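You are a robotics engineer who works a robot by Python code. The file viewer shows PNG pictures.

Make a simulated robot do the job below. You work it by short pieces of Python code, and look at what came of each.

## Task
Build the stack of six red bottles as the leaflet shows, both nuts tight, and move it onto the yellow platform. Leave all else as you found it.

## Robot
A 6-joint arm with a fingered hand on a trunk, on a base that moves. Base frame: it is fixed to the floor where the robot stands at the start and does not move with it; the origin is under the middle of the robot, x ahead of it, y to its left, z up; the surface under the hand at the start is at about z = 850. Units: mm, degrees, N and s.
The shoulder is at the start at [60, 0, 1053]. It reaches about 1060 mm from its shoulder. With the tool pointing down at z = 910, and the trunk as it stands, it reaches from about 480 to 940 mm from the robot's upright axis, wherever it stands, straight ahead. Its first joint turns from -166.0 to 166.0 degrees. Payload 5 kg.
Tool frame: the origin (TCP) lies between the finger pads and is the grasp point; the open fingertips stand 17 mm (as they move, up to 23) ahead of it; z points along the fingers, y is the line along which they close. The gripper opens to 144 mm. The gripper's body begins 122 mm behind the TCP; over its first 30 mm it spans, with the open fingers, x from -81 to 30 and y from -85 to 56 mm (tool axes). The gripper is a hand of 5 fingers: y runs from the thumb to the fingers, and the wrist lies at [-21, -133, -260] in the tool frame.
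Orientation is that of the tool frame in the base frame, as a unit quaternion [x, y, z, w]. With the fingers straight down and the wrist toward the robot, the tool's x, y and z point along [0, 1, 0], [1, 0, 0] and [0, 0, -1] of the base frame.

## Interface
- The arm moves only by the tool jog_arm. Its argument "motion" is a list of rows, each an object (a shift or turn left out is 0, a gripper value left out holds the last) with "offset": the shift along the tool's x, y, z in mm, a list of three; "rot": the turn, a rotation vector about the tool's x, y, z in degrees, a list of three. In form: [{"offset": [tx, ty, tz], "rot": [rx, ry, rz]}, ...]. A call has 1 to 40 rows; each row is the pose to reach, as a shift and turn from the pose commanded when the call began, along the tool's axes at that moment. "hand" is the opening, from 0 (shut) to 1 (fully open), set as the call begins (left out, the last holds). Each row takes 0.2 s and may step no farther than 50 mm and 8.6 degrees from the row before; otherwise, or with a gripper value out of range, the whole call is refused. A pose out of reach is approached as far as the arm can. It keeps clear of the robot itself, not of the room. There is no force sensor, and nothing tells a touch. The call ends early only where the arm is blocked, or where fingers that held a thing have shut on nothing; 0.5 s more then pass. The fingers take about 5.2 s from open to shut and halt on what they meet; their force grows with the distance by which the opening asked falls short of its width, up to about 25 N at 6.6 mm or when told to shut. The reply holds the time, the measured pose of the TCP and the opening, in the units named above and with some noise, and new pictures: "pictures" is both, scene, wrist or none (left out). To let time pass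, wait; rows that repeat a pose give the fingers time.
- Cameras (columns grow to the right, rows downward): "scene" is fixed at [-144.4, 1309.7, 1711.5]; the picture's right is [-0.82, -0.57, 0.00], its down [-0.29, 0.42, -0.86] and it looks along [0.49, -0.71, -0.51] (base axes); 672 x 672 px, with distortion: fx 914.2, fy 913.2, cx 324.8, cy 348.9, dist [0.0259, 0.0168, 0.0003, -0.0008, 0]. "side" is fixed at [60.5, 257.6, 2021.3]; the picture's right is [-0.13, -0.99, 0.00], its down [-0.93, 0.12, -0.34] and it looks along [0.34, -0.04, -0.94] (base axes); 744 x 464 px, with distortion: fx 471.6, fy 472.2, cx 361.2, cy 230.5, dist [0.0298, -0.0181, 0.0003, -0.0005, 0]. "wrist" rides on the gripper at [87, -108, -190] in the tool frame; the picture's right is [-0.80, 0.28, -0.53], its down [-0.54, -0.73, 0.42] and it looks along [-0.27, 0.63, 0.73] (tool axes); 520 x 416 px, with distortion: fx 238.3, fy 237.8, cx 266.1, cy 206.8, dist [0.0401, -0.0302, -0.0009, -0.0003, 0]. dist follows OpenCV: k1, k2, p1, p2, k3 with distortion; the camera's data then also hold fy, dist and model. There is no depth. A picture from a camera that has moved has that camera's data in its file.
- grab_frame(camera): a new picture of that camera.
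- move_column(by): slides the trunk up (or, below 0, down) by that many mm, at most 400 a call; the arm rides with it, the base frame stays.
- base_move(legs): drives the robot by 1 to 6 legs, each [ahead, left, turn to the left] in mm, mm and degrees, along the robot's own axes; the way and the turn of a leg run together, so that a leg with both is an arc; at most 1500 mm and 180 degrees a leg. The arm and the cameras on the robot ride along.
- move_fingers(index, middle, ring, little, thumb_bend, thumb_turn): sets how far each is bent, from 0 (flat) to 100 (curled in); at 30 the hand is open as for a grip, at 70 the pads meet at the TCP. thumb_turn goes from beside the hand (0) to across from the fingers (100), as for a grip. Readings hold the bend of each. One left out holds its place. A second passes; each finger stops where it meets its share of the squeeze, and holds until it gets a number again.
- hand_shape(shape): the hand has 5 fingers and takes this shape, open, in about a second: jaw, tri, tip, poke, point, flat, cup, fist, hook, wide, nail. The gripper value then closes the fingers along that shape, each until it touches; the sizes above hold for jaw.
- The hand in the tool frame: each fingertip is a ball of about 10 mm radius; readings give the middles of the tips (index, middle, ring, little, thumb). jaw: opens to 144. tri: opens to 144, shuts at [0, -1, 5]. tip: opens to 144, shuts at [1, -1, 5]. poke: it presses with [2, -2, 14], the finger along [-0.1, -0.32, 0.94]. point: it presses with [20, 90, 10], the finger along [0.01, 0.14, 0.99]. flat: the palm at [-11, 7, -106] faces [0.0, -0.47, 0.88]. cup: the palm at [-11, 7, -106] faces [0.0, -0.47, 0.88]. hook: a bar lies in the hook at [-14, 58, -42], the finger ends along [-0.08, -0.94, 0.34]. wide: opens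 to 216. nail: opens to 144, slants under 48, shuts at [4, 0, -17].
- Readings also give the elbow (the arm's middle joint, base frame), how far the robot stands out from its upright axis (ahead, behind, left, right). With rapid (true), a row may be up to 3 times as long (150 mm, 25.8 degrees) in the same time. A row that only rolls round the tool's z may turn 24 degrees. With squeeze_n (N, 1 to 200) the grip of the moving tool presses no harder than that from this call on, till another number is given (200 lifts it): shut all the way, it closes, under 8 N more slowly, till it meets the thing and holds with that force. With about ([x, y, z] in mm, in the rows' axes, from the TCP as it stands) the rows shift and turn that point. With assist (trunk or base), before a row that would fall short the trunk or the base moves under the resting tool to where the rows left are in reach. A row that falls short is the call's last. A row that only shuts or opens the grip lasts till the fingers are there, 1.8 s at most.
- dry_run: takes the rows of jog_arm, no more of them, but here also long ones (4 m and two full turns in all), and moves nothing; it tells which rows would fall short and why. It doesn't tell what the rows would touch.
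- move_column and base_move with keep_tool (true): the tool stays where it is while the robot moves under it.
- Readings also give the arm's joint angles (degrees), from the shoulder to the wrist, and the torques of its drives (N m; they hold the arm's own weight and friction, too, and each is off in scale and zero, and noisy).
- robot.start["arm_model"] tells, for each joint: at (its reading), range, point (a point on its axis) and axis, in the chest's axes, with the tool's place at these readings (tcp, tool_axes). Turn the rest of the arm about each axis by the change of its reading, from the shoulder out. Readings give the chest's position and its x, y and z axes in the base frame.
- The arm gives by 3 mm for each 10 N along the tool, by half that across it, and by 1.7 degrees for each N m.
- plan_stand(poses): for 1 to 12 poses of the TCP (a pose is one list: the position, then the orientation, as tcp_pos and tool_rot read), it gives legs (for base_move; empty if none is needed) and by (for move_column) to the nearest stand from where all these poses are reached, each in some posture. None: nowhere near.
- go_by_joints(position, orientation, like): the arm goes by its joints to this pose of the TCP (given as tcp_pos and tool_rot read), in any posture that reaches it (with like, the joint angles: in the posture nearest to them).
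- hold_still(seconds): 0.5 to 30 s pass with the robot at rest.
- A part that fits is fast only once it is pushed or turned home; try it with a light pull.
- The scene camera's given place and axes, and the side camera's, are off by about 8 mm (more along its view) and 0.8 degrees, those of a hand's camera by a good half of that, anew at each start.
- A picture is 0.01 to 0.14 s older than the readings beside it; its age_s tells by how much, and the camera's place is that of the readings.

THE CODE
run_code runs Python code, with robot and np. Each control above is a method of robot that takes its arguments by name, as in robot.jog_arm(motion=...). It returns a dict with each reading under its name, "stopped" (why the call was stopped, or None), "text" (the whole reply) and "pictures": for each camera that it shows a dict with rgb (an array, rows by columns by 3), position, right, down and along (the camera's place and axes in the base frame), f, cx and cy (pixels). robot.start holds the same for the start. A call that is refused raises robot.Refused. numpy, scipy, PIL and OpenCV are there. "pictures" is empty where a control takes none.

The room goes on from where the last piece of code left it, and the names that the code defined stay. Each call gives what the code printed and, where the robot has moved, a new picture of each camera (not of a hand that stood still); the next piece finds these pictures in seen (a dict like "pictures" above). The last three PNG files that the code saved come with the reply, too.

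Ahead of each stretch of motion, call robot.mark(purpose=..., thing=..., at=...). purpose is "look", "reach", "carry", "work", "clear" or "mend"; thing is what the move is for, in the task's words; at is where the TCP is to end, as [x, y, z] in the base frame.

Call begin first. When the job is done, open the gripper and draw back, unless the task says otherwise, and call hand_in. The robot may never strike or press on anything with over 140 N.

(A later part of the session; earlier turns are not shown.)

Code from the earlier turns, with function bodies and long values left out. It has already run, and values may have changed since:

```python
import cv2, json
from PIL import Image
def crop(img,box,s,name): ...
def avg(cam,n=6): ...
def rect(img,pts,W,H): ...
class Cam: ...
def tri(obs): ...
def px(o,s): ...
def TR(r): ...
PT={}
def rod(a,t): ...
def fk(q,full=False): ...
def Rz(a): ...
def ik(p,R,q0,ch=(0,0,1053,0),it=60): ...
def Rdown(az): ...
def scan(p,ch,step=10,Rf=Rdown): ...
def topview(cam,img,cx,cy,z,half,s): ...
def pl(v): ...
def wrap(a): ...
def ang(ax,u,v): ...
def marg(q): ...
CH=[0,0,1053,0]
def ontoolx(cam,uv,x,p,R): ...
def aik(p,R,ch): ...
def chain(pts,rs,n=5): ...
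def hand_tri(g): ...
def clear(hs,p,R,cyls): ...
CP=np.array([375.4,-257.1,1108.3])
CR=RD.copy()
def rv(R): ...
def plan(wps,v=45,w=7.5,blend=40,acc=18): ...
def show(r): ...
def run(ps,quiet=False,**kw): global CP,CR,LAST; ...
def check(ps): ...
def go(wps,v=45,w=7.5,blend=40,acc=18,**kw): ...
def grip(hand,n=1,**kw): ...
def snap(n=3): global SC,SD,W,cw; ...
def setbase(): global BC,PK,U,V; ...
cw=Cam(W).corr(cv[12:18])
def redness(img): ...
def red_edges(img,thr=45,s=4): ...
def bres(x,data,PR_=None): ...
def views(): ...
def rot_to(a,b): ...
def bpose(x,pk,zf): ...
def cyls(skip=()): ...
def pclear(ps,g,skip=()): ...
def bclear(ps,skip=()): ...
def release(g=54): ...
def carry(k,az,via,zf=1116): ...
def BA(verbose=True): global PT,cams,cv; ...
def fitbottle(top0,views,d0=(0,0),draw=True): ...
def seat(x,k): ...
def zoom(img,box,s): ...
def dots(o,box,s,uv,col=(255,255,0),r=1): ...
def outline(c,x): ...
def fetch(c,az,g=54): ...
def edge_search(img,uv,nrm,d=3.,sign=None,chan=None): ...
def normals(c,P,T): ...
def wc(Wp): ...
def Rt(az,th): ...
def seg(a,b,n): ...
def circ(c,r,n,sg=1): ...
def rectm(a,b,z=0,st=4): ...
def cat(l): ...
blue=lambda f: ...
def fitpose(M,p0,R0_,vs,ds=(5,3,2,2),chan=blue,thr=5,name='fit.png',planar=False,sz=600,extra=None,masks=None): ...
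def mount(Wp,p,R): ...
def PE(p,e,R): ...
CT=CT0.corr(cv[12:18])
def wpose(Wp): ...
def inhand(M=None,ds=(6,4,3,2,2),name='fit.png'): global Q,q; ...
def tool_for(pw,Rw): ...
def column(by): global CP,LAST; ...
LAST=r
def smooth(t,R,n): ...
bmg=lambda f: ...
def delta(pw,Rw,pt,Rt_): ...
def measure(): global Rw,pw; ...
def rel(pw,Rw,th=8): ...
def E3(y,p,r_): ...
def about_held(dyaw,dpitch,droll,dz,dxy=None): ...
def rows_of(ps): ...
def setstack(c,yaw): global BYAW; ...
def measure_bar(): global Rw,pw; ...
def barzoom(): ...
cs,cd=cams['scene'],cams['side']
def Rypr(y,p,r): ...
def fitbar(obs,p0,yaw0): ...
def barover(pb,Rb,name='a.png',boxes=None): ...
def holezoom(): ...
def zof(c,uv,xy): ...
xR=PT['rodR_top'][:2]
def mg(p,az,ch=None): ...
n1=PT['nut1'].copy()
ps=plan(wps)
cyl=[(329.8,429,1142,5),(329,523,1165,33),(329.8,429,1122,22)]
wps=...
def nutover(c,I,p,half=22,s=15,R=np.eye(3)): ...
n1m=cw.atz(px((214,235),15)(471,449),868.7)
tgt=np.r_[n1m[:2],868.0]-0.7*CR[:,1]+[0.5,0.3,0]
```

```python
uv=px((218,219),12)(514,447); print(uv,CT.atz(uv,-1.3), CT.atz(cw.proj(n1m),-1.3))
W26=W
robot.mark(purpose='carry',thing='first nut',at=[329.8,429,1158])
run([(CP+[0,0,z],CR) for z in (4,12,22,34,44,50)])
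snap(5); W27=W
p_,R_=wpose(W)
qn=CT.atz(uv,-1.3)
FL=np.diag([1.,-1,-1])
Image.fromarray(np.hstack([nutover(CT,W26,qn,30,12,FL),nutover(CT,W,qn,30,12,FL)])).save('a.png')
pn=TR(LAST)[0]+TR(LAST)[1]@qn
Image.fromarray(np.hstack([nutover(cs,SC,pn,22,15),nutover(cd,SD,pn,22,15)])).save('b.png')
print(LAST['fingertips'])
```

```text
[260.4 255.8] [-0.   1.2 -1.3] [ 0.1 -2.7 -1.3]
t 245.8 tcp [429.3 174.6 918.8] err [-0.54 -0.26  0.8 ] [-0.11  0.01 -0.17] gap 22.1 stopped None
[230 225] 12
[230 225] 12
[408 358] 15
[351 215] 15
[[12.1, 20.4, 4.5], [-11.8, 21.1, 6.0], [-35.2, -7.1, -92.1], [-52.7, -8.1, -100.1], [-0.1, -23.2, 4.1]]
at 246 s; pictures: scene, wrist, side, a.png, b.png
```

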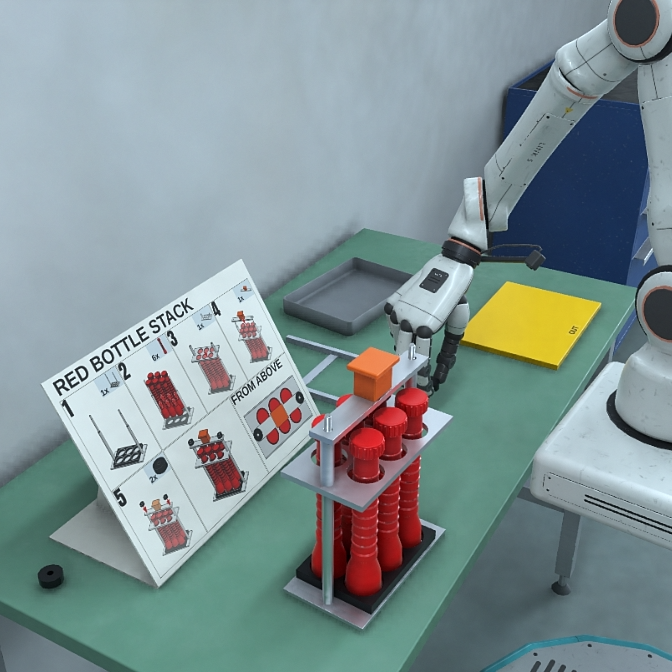

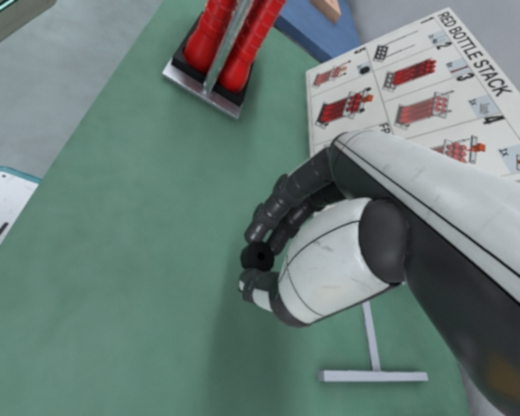

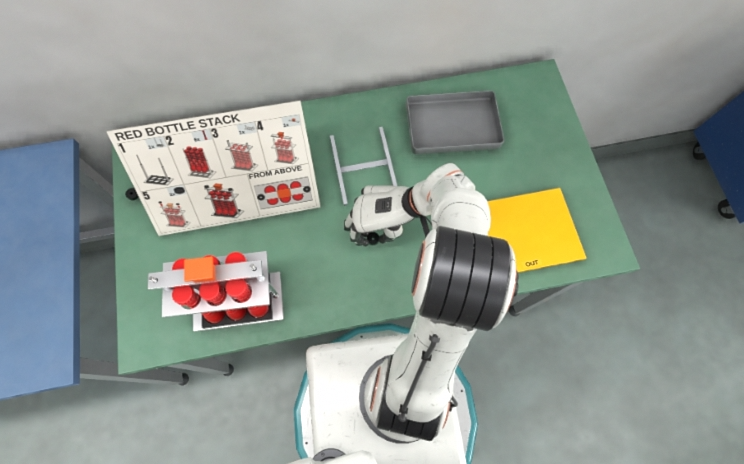

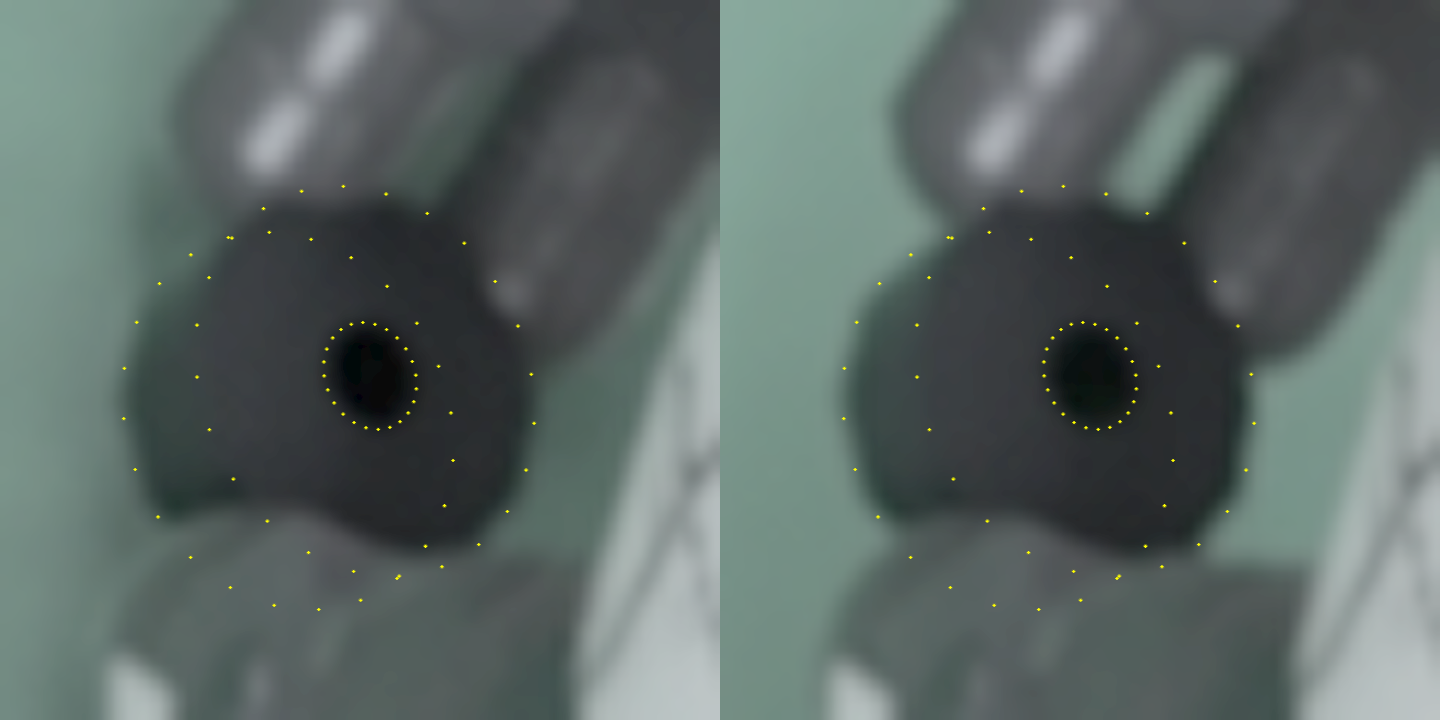

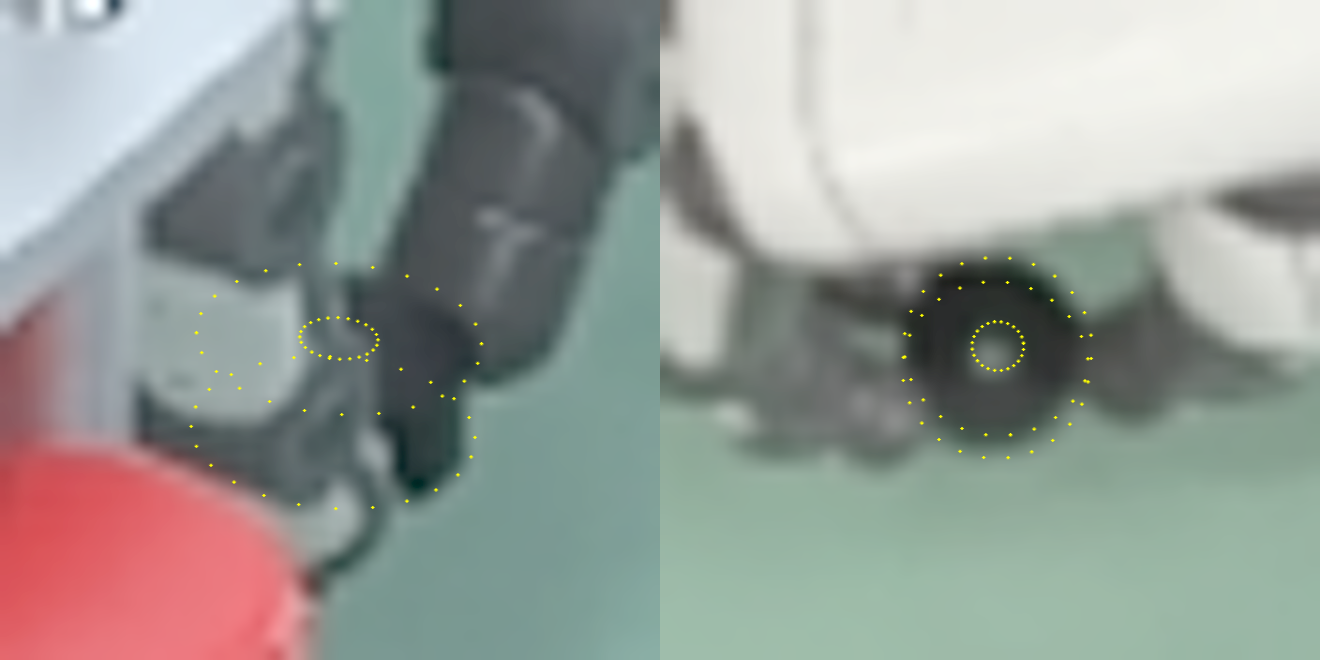

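```python
o=[]
t=np.linspace(0,2*np.pi,16,endpoint=False)
for c,I in((cs,SC),(cd,SD)):
  for k in('rodL_top','rodR_top'):
    u=c.proj(PT[k]-[0,0,10]); b=np.array([int(u[0])-16,int(u[1])-16,int(u[0])+16,int(u[1])+16]); im=zoom(I['rgb'],b,21).copy(); print(b)
    for r_,z in((3,1141.4),(5,1122)): dots(im,b,21,c.proj(np.array([[PT[k][0]+r_*np.cos(a),PT[k][1]+r_*np.sin(a),z] for a in t])),(255,0,255),2)
    o.append(im)
Image.fromarray(np.vstack([np.hstack(o[:2]),np.hstack(o[2:])])).save('a.png')
QN=np.array([0,1.0,0])
def tcp_for(xy,z,az): R=Rdown(az); return np.r_[xy,z]-R@QN,R
pR,RR_=tcp_for(xR,1164,145)
wps=[([432,190,1080],Rdown(85),80),([410,340,1205],Rdown(112),70),([pR[0],pR[1],1200],RR_,25),(pR,RR_)]
ps=plan(wps,acc=12); print(len(ps),check(ps))
print(np.array([np.r_[p,aik(p,R,CH)[0]] for p,R in ps]))
print(robot.dry_run(motion=rows_of(ps))['text'])
```

```text
[311 406 343 438]
[395 334 427 366]
[136 262 168 294]
[236 250 268 282]
17 12.406416138961049
[[ 429.9  175.5  924.4   19.7   14.   131.8   32.6   61.  -151.6]
 [ 430.2  177.1  941.8   19.4   11.7  131.4   30.1   63.4 -150.1]
 [ 430.5  179.8  970.5   18.9    8.3  130.3   26.2   67.6 -147.9]
 [ 431.   183.7 1010.    18.1    4.1  128.4   21.3   73.7 -145.7]
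 [ 430.5  194.1 1052.1   16.5    0.   126.    17.1   79.9 -143.4]
 [ 428.2  214.  1090.5   13.3   -2.9  123.1   13.2   86.2 -142.4]
 [ 424.3  242.3 1123.2    8.6   -4.2  119.6    9.5   92.3 -143. ]
 [ 419.5  275.3 1151.1    3.2   -4.8  116.1    6.7   97.2 -143.3]
 [ 413.   309.1 1177.4   -2.3   -4.7  112.3    4.2  101.9 -143.7]
 [ 399.9  341.9 1195.    -7.9   -4.7  109.7    2.2  105.4 -144.6]
 [ 387.6  362.3 1200.9  -11.9   -3.7  107.9   -0.2  108.8 -148.4]
 [ 372.6  381.6 1202.6  -16.1   -3.   106.9   -2.4  111.6 -152.1]
 [ 356.3  399.8 1201.6  -20.3   -2.2  106.3   -4.4  113.8 -155.7]
 [ 341.3  416.5 1200.   -24.2   -1.4  105.6   -6.1  115.6 -159. ]
 [ 331.2  427.8 1187.9  -26.7   -0.8  106.6   -5.6  114.1 -159.6]
 [ 330.6  428.4 1170.4  -26.8   -0.3  108.5   -4.   111.  -159.2]
 [ 330.6  428.4 1164.   -26.8   -0.   109.2   -3.5  110.  -159.1]]
every row is in reach
fingertips at the last pose, as now bent (base frame): [[307.0, 430.0, 1159.0], [320.0, 451.0, 1159.0], [357.0, 453.0, 1257.0], [367.0, 467.0, 1264.0], [349.0, 415.0, 1160.0]]
at 246 s; pictures: scene, wrist, side, a.png
```

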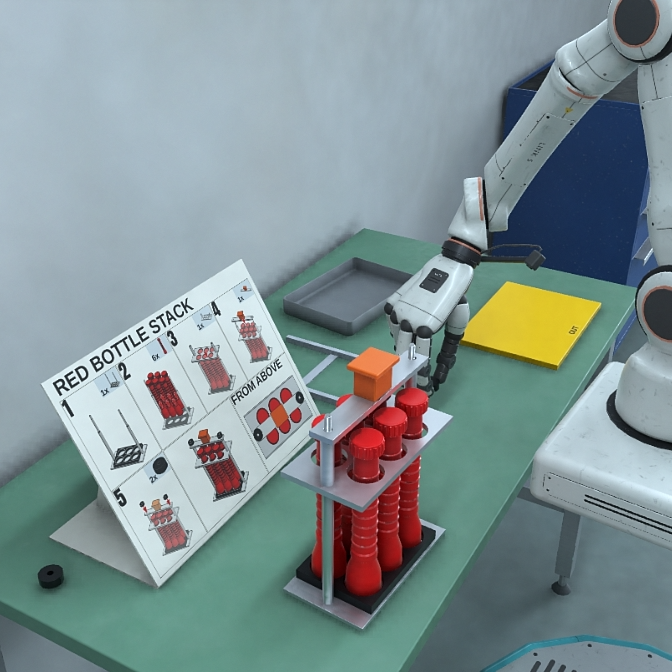

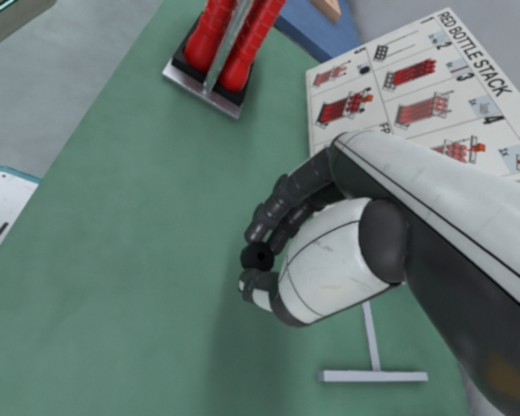

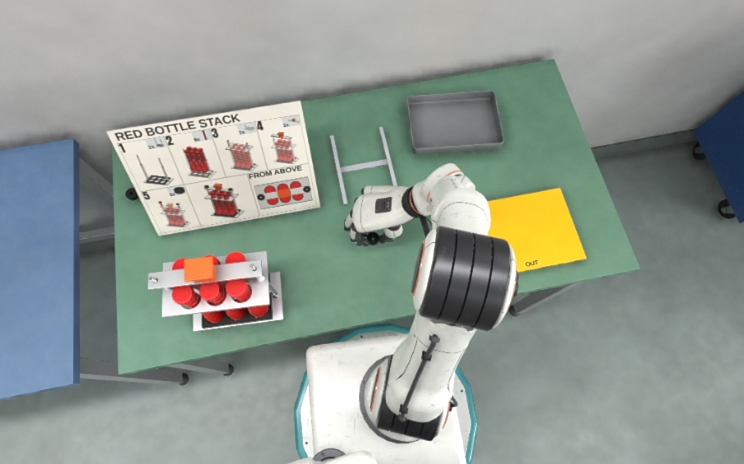

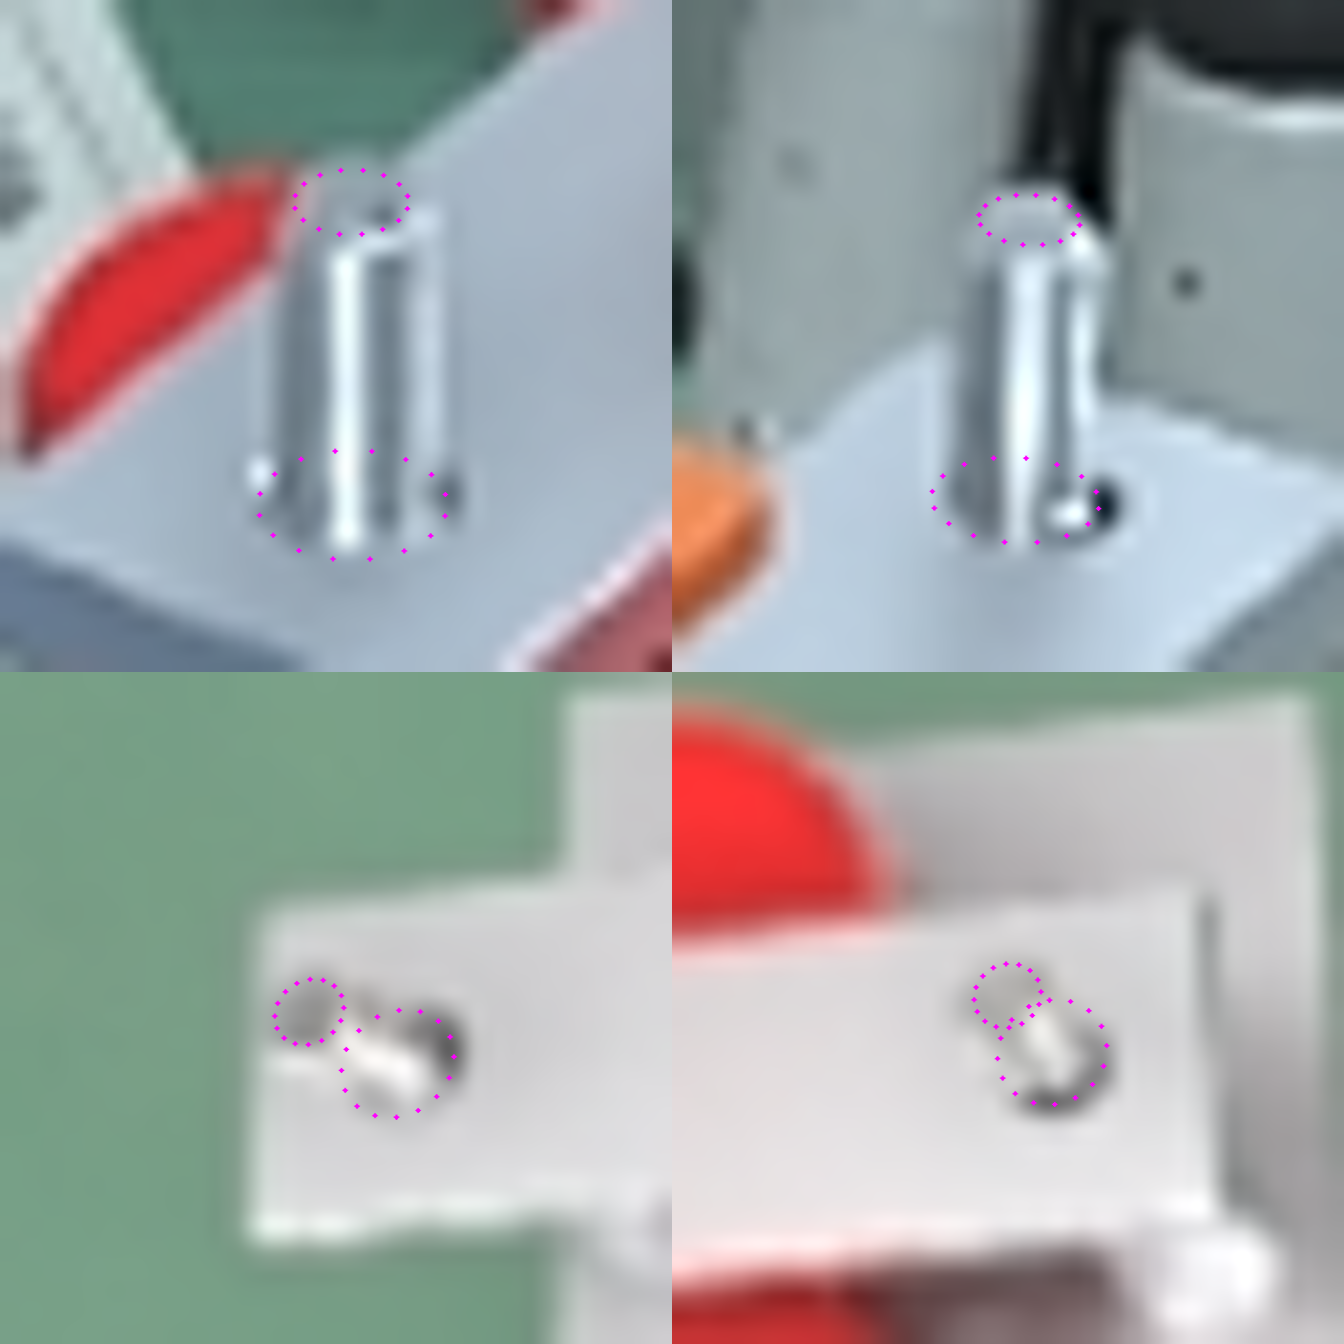

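```python
SC27,SD27=SC,SD
xR=np.array([329.6,428.9])
pR,RR_=tcp_for(xR,1164,145)
wps=[([432,190,1080],Rdown(85),80),([410,340,1205],Rdown(112),70),([pR[0],pR[1],1200],RR_,25),(pR,RR_)]
go(wps,acc=9)
snap(6)
def nutviews(pn,q=None,name='a.png'):
    q=np.array([0,1.2,-1.3]) if q is None else q
    a=nutover(cs,SC,pn,26,13); b=nutover(cd,SD,pn,26,13); c=nutover(CT,W,q,52,13//2+0)
    c=cv2.resize(c,(676,676))
    Image.fromarray(np.hstack([a,b])).save(name); Image.fromarray(nutover(CT,W,q,55,10,FL)).save('b.png')
nutviews(np.r_[xR,1165.3])
```

```text
t 250.2 tcp [ 331.5  428.  1163.7] err [ 1.08 -0.33 -0.3 ] [-0.31  0.1  -0.23] gap 22.4 stopped None
[386 301] 13
[222 235] 13
[208 203] 6
[205 200] 10
at 250 s; pictures: scene, wrist, side, a.png, b.png
```

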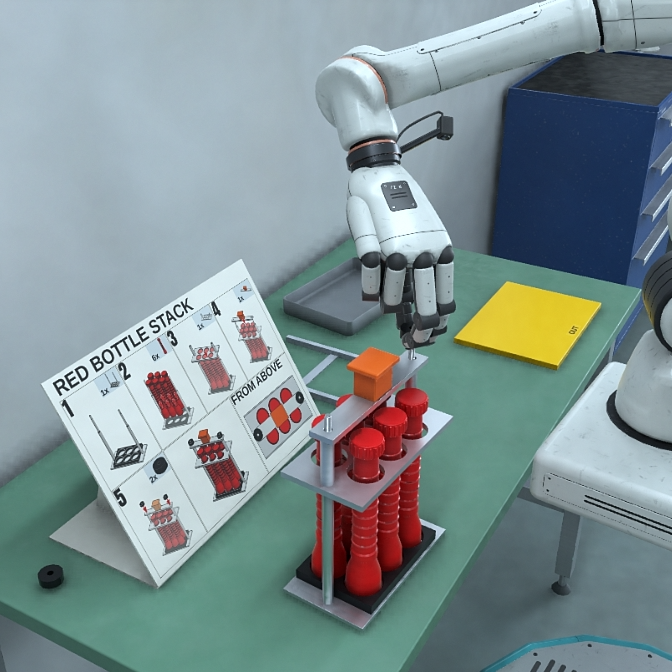

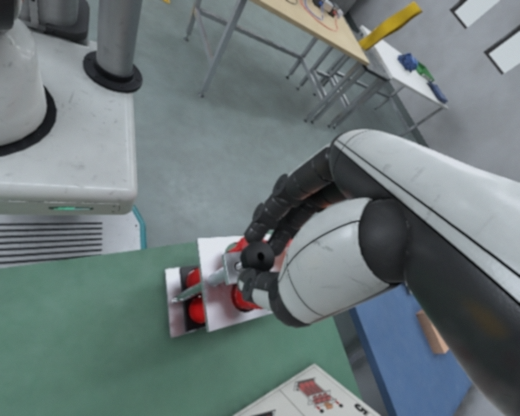

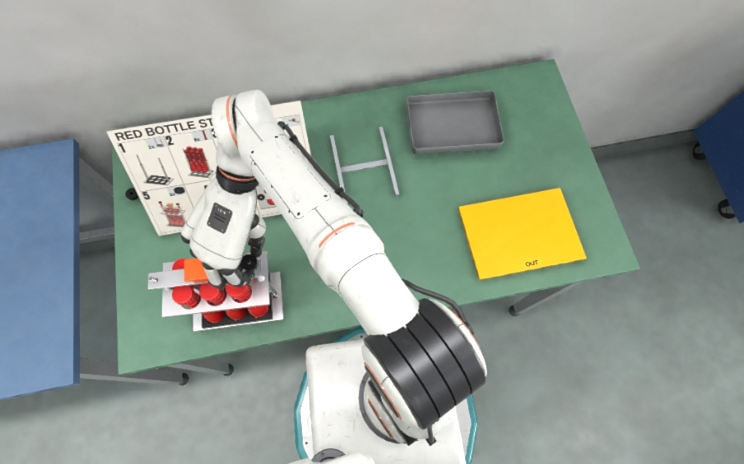

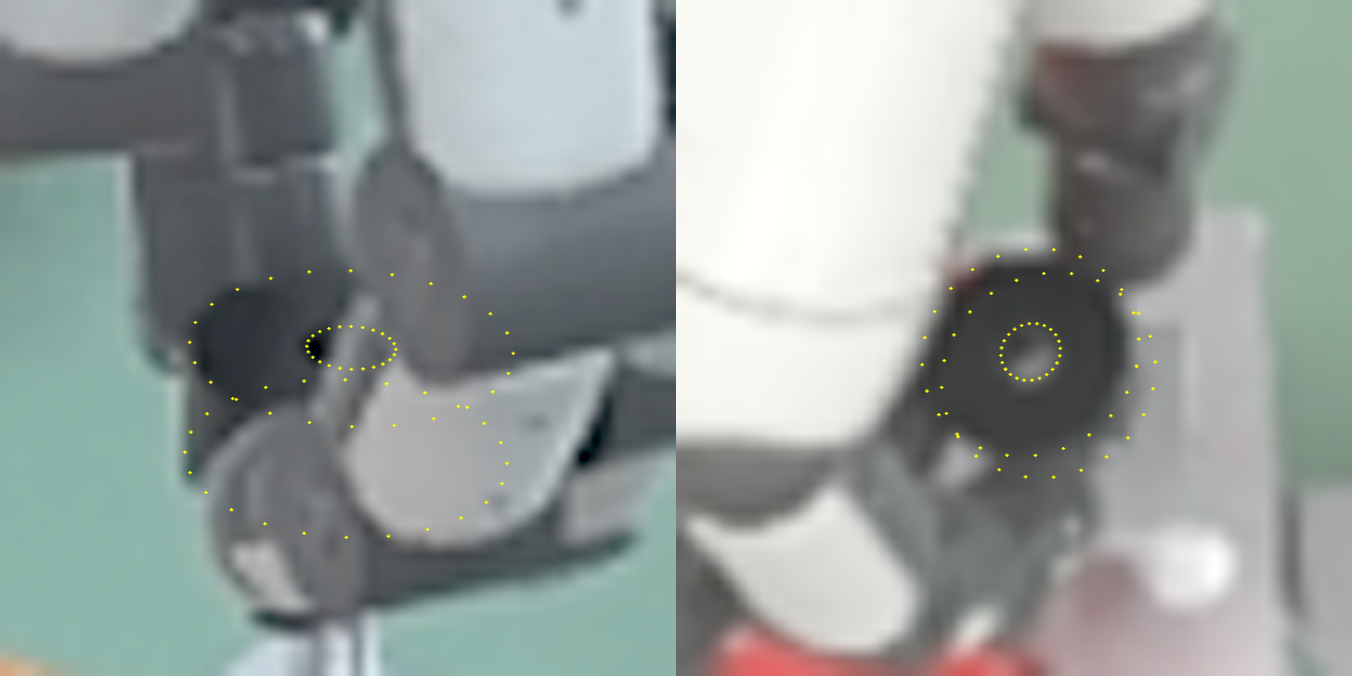

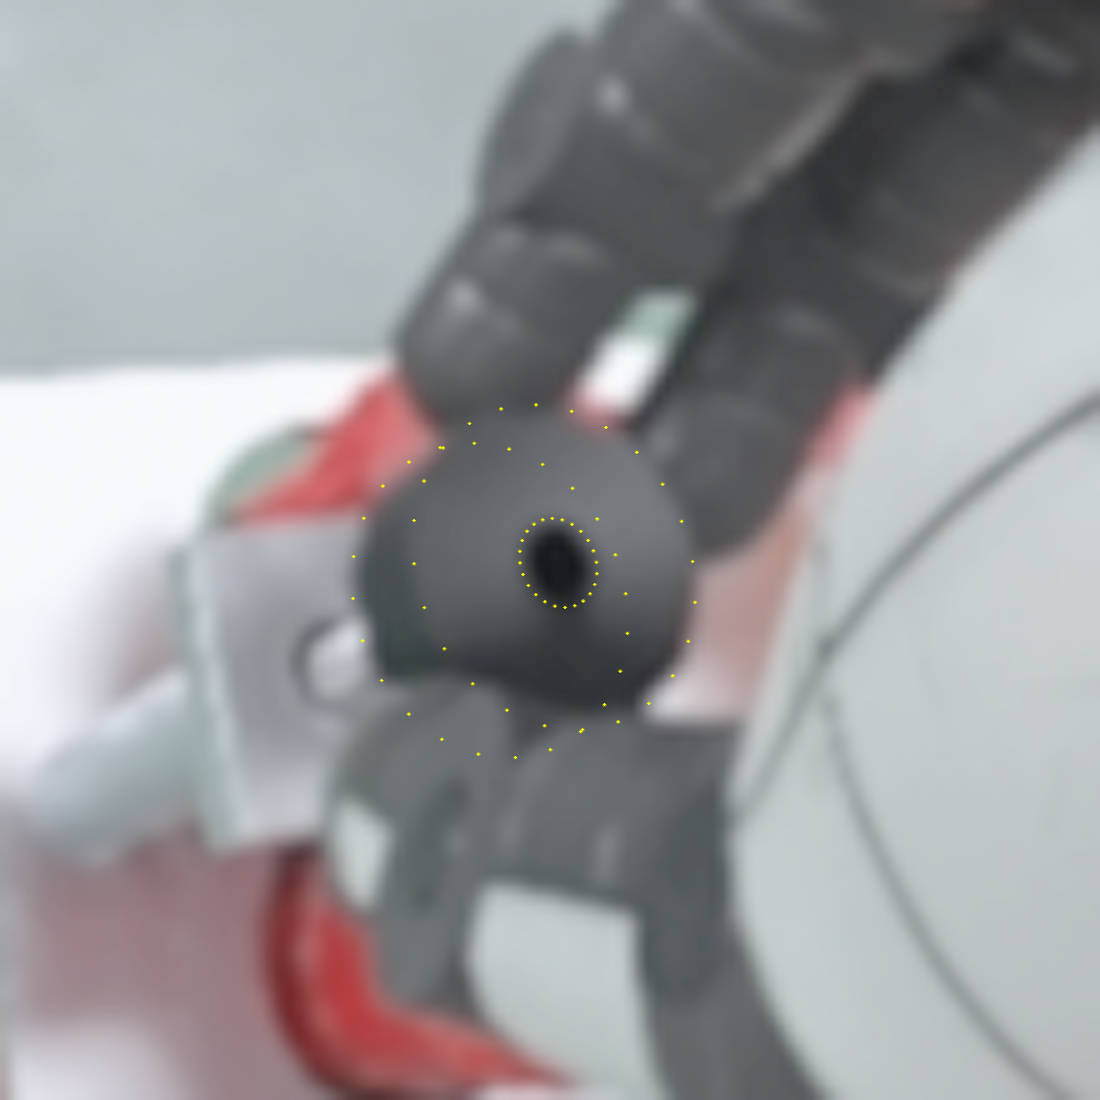

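```python
f=px((205,200),10)
qn=CT.atz(f(558,563),-1.3)
for nm,uv in (('hole',f(338,668)),('c1',f(192,542)),('c2',f(238,838))):
    a=CT.atz(uv,41.7); print(nm,a,(CR@(a-qn))[:2])
def nutover2(c,I,p,half=22,s=15,R=np.eye(3),g=1.0):
    u=c.proj(p); b=np.array([int(u[0])-half,int(u[1])-half,int(u[0])+half,int(u[1])+half]); im=zoom(I['rgb'],b,s)
    im=(255*(im/255.)**g).astype(np.uint8)
    t=np.linspace(0,2*np.pi,24,endpoint=False)
    for r_,dz in((15.0,0),(15.0,-12),(4,0)): dots(im,b,s,c.proj(np.array([p+R@[r_*np.cos(a),r_*np.sin(a),dz] for a in t])),(255,0,255),2)
    print(b[:2],s); return im
pn=np.r_[xR,1165.3]
Image.fromarray(np.hstack([nutover2(cs,SC,pn,20,17,g=1.0),nutover2(cd,SD,pn,17,20,g=1.6)])).save('a.png')
```

```text
hole [ 1.2  0.9 41.7] [-0.6 -1.1]
c1 [21.4  5.  41.7] [-15.5 -15.3]
c2 [  4.3 -19.8  41.7] [ 14.7 -15.5]
[392 307] 17
[231 244] 20
at 250 s; pictures: a.png
```

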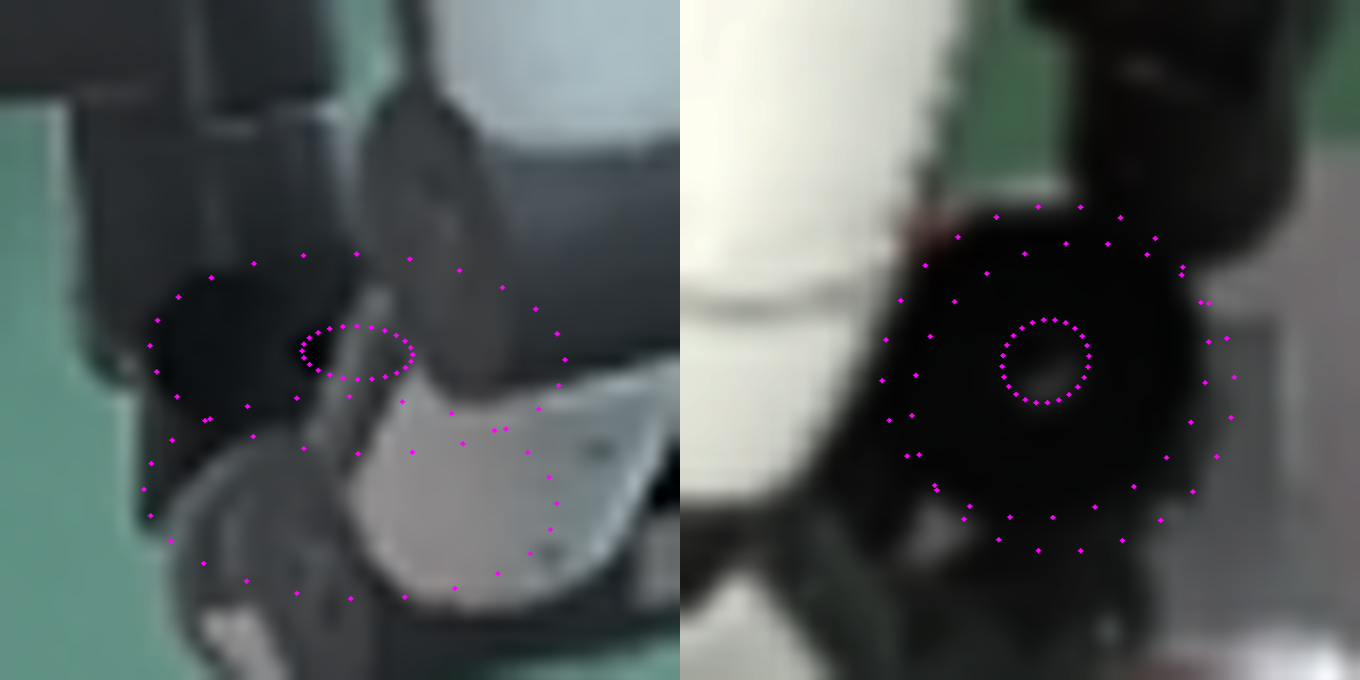

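```python
print(LAST['joint torques'])
r=run(smooth(CP+[-0.5,-0.6,-10],CR,5)); print(r['joint torques'],r['fingertips'])
snap(6)
def nv(z):
    pn=np.r_[xR,z]
    Image.fromarray(np.hstack([nutover2(cs,SC,pn,26,13,g=.8),nutover2(cd,SD,pn,26,13,g=1.0)])).save('a.png'); Image.fromarray(nutover(CT,W,np.array([0,1.2,-1.3]),55,10,FL)).save('b.png')
nv(1155.3)
```

```text
[0.18, -15.91, 0.14, -13.61, 1.8, 2.06, 0.15]
t 251.4 tcp [ 329.8  428.  1154.5] err [-0.12  0.27  0.5 ] [-0.21  0.15 -0.23] gap 22.4 stopped None
[1.1, -16.12, 0.82, -13.28, 1.62, 1.99, 0.06] [[12.6, 19.6, 6.3], [-13.4, 20.9, 5.0], [-35.7, -5.9, -92.8], [-52.7, -8.1, -100.1], [-0.1, -23.2, 4.1]]
[386 308] 13
[223 237] 13
[205 200] 10
at 251 s; pictures: scene, wrist, side, a.png, b.png
```

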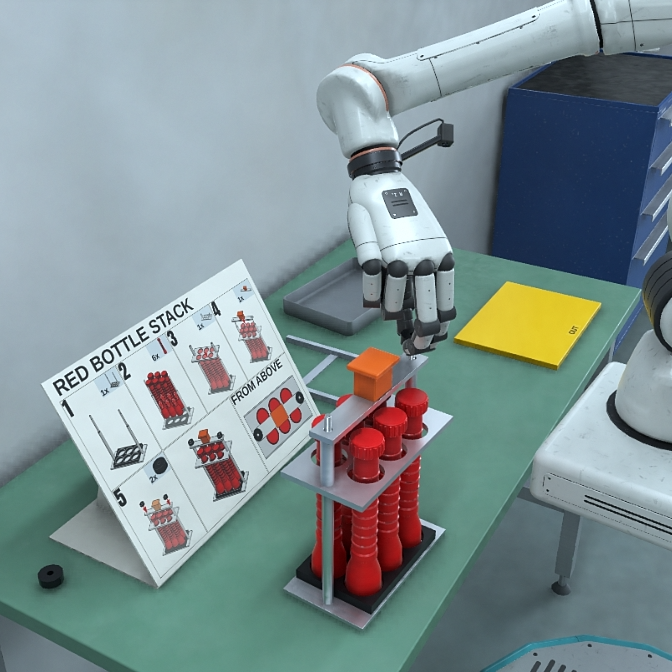

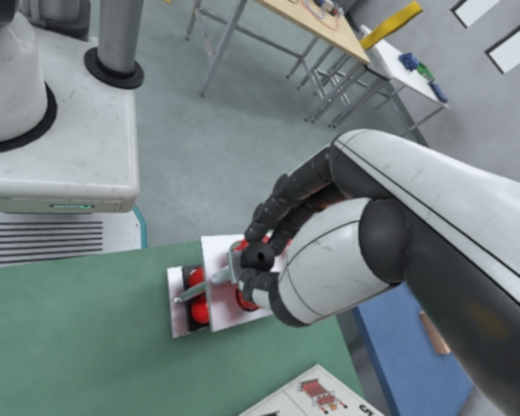

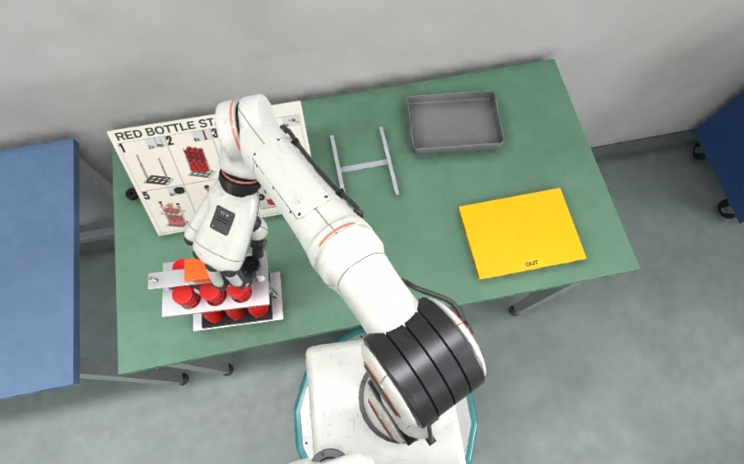

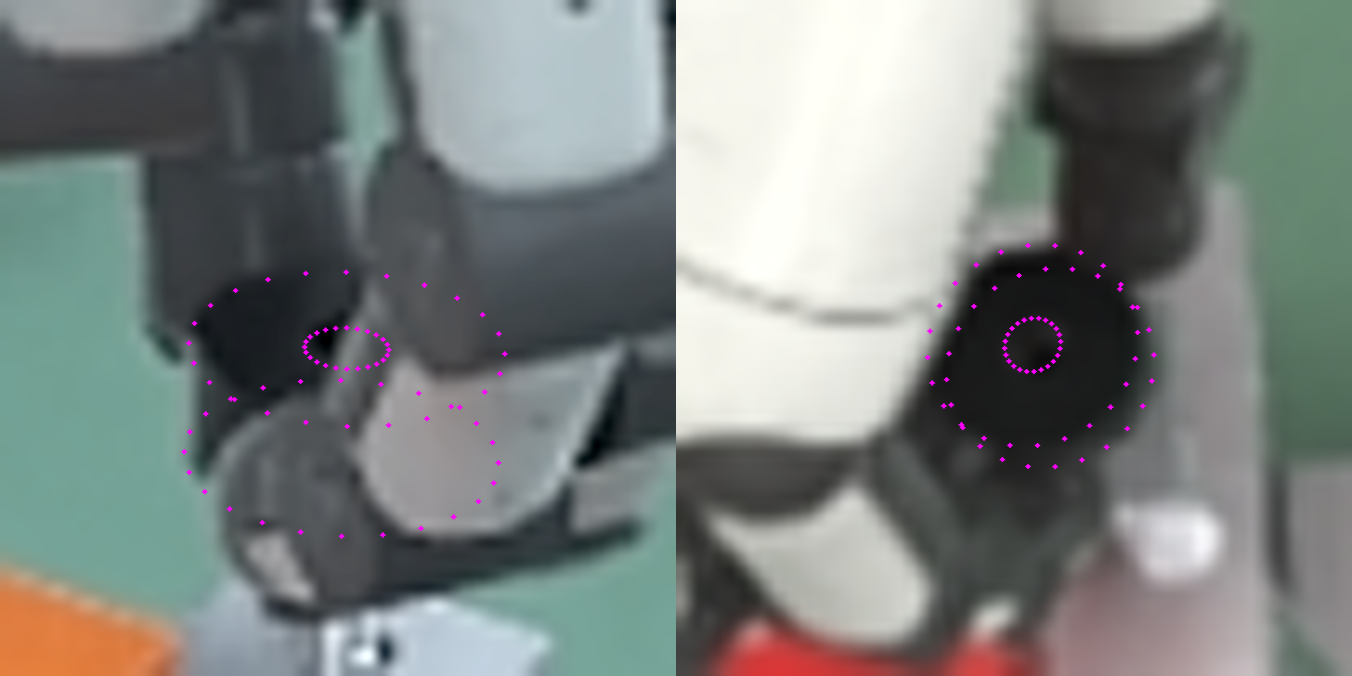

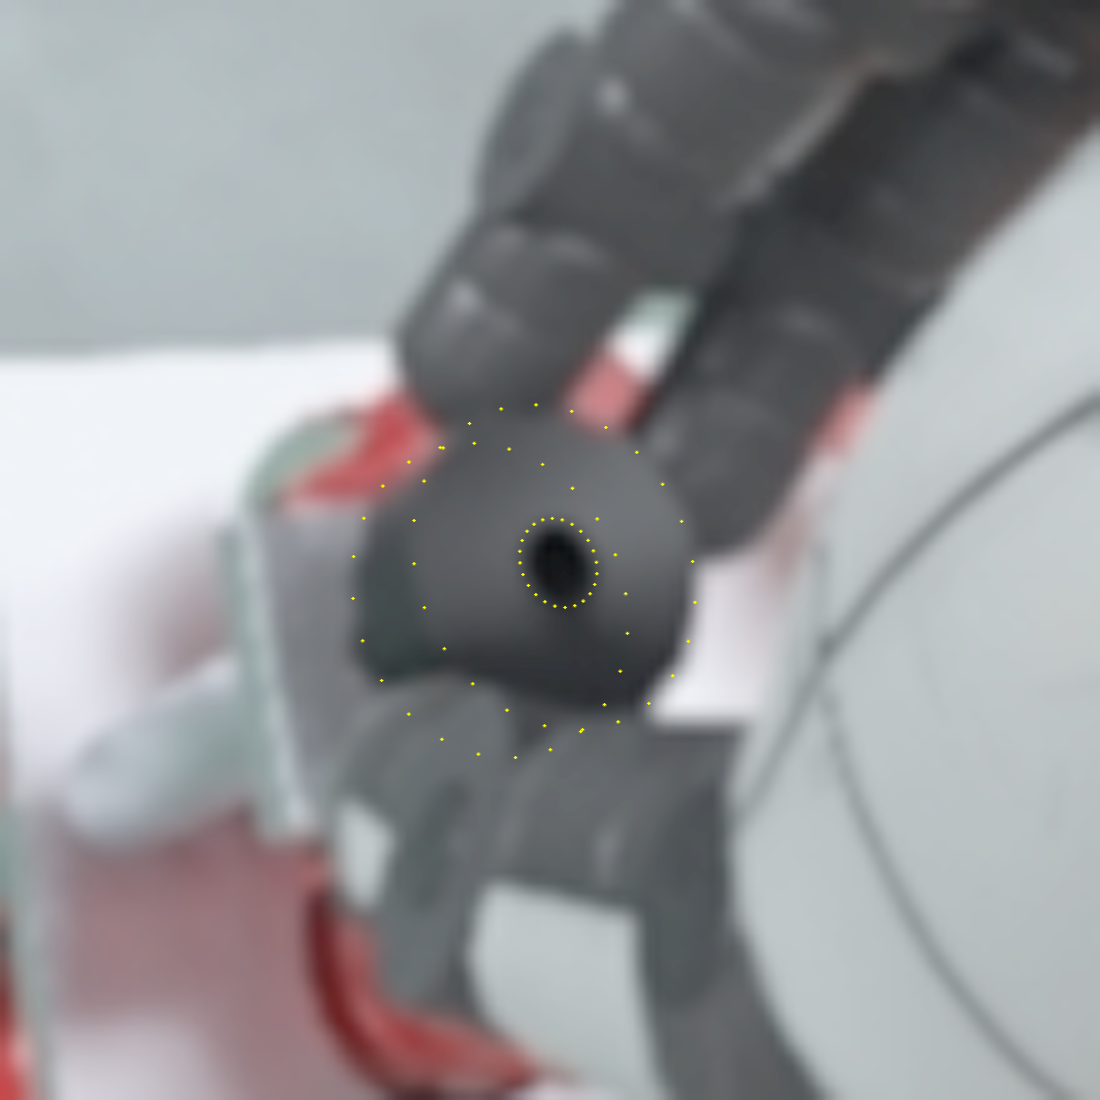

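```python
for i in range(6):
    r=run(smooth(CP+[0,0,-3],CR,2)); print(r['joint torques'])
    if r['tcp_pos'][2]-CP[2]>1.3 or r['joint torques'][3]>-12.2: break
snap(6); nv(LAST['tcp_pos'][2]+1.3)
```

```text
t 252.0 tcp [ 330.3  429.1 1152.2] err [0.38 1.37 1.2 ] [-0.31  0.1  -0.23] gap 22.4 stopped None
[0.77, -16.51, 0.83, -13.38, 1.89, 1.98, -0.1]
t 252.7 tcp [ 330.5  428.3 1148.6] err [0.58 0.57 0.6 ] [-0.31  0.1  -0.23] gap 22.4 stopped None
[0.04, -15.16, 1.04, -12.05, 1.72, 2.29, 0.18]
[385 312] 13
[224 237] 13
[205 200] 10
at 253 s; pictures: scene, wrist, side, a.png, b.png
```

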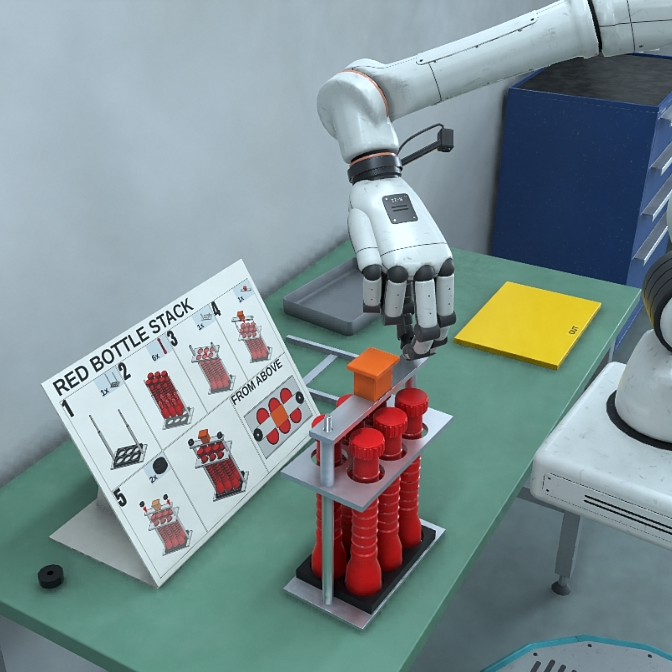

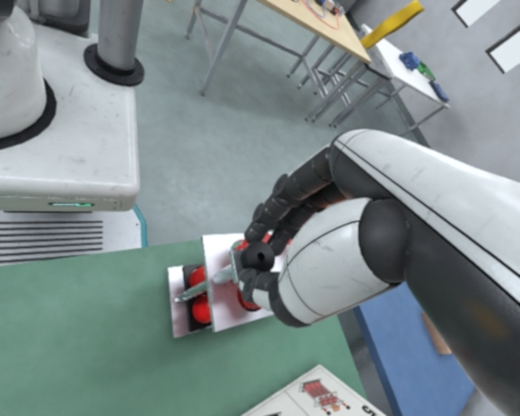

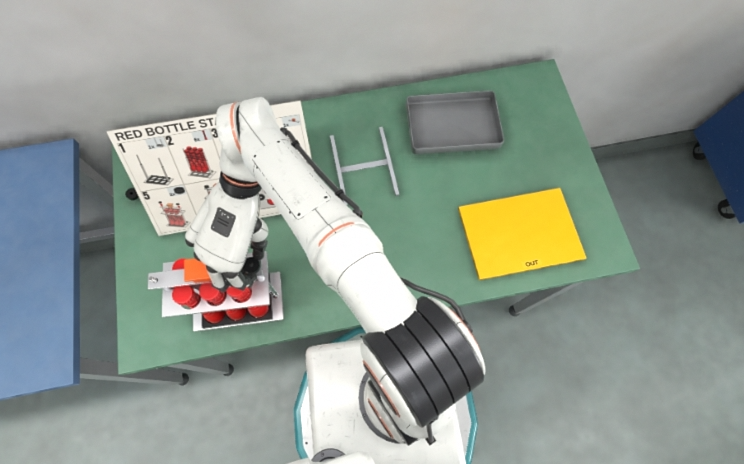

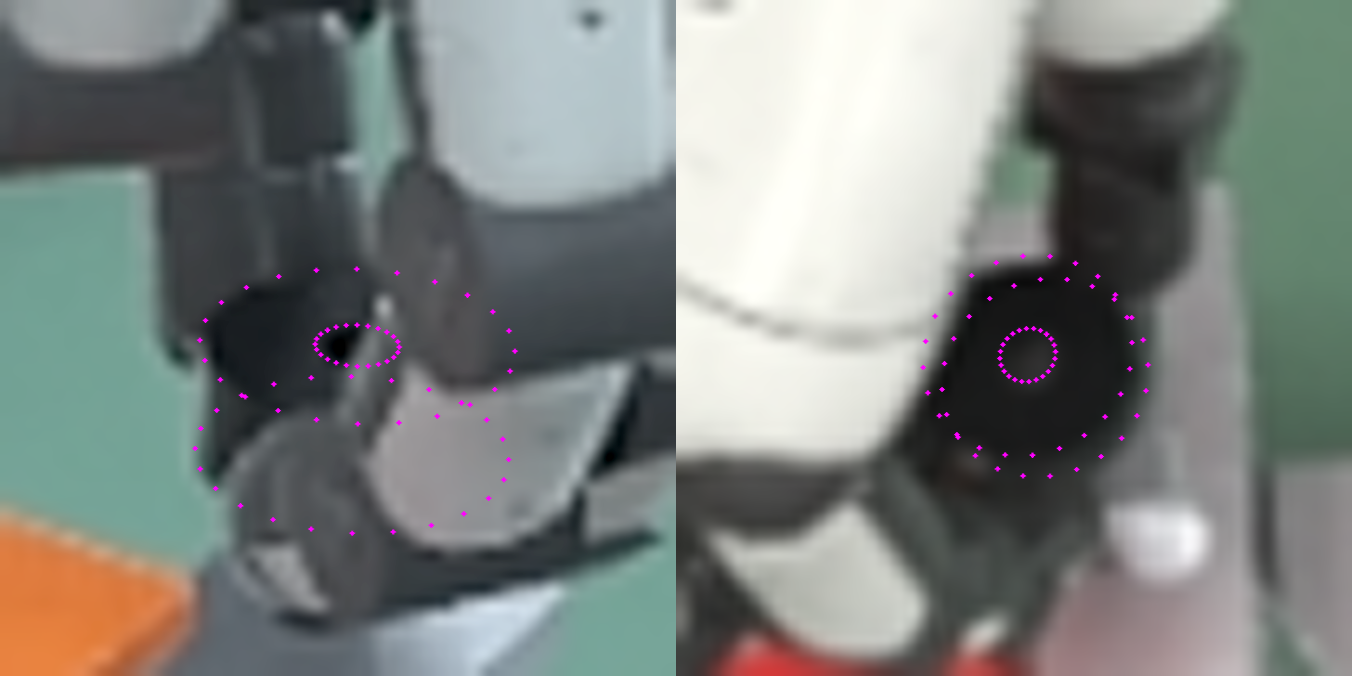

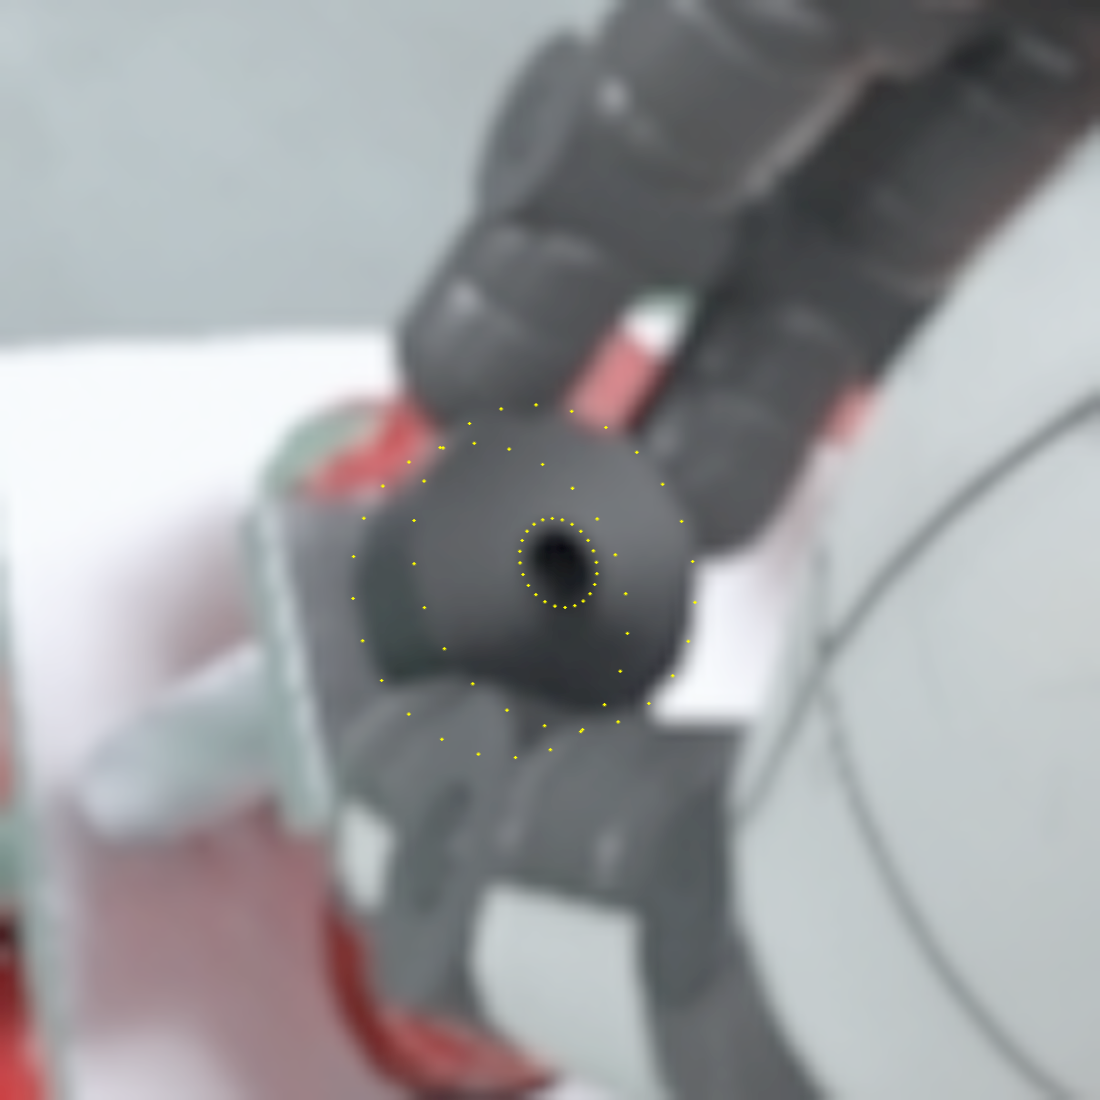

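```python
for i in range(4):
    r=run(smooth(CP+[0,0,-2.5],CR,2)); print(r['joint torques'])
    if r['tcp_pos'][2]-CP[2]>1.8 or r['joint torques'][3]>-11.3: break
snap(6); nv(LAST['tcp_pos'][2]+1.3)
```

```text
t 253.5 tcp [ 330.7  426.7 1145.6] err [ 0.78 -1.03  0.1 ] [-0.31  0.1  -0.23] gap 22.4 stopped None
[0.72, -16.3, 0.66, -13.06, 1.71, 1.95, -0.02]
t 254.4 tcp [ 329.9  428.8 1143.9] err [-0.02  1.07  0.9 ] [-0.31  0.1  -0.23] gap 22.4 stopped None
[1.15, -16.38, 0.59, -12.74, 1.8, 2.2, -0.02]
t 254.8 tcp [ 330.7  428.2 1143.1] err [0.78 0.47 2.6 ] [-0.31  0.1  -0.23] gap 22.4 stopped None
[0.46, -16.18, 0.59, -12.28, 1.37, 1.93, 0.07]
[385 315] 13
[225 238] 13
[205 200] 10
at 255 s; pictures: scene, wrist, side, a.png, b.png
```

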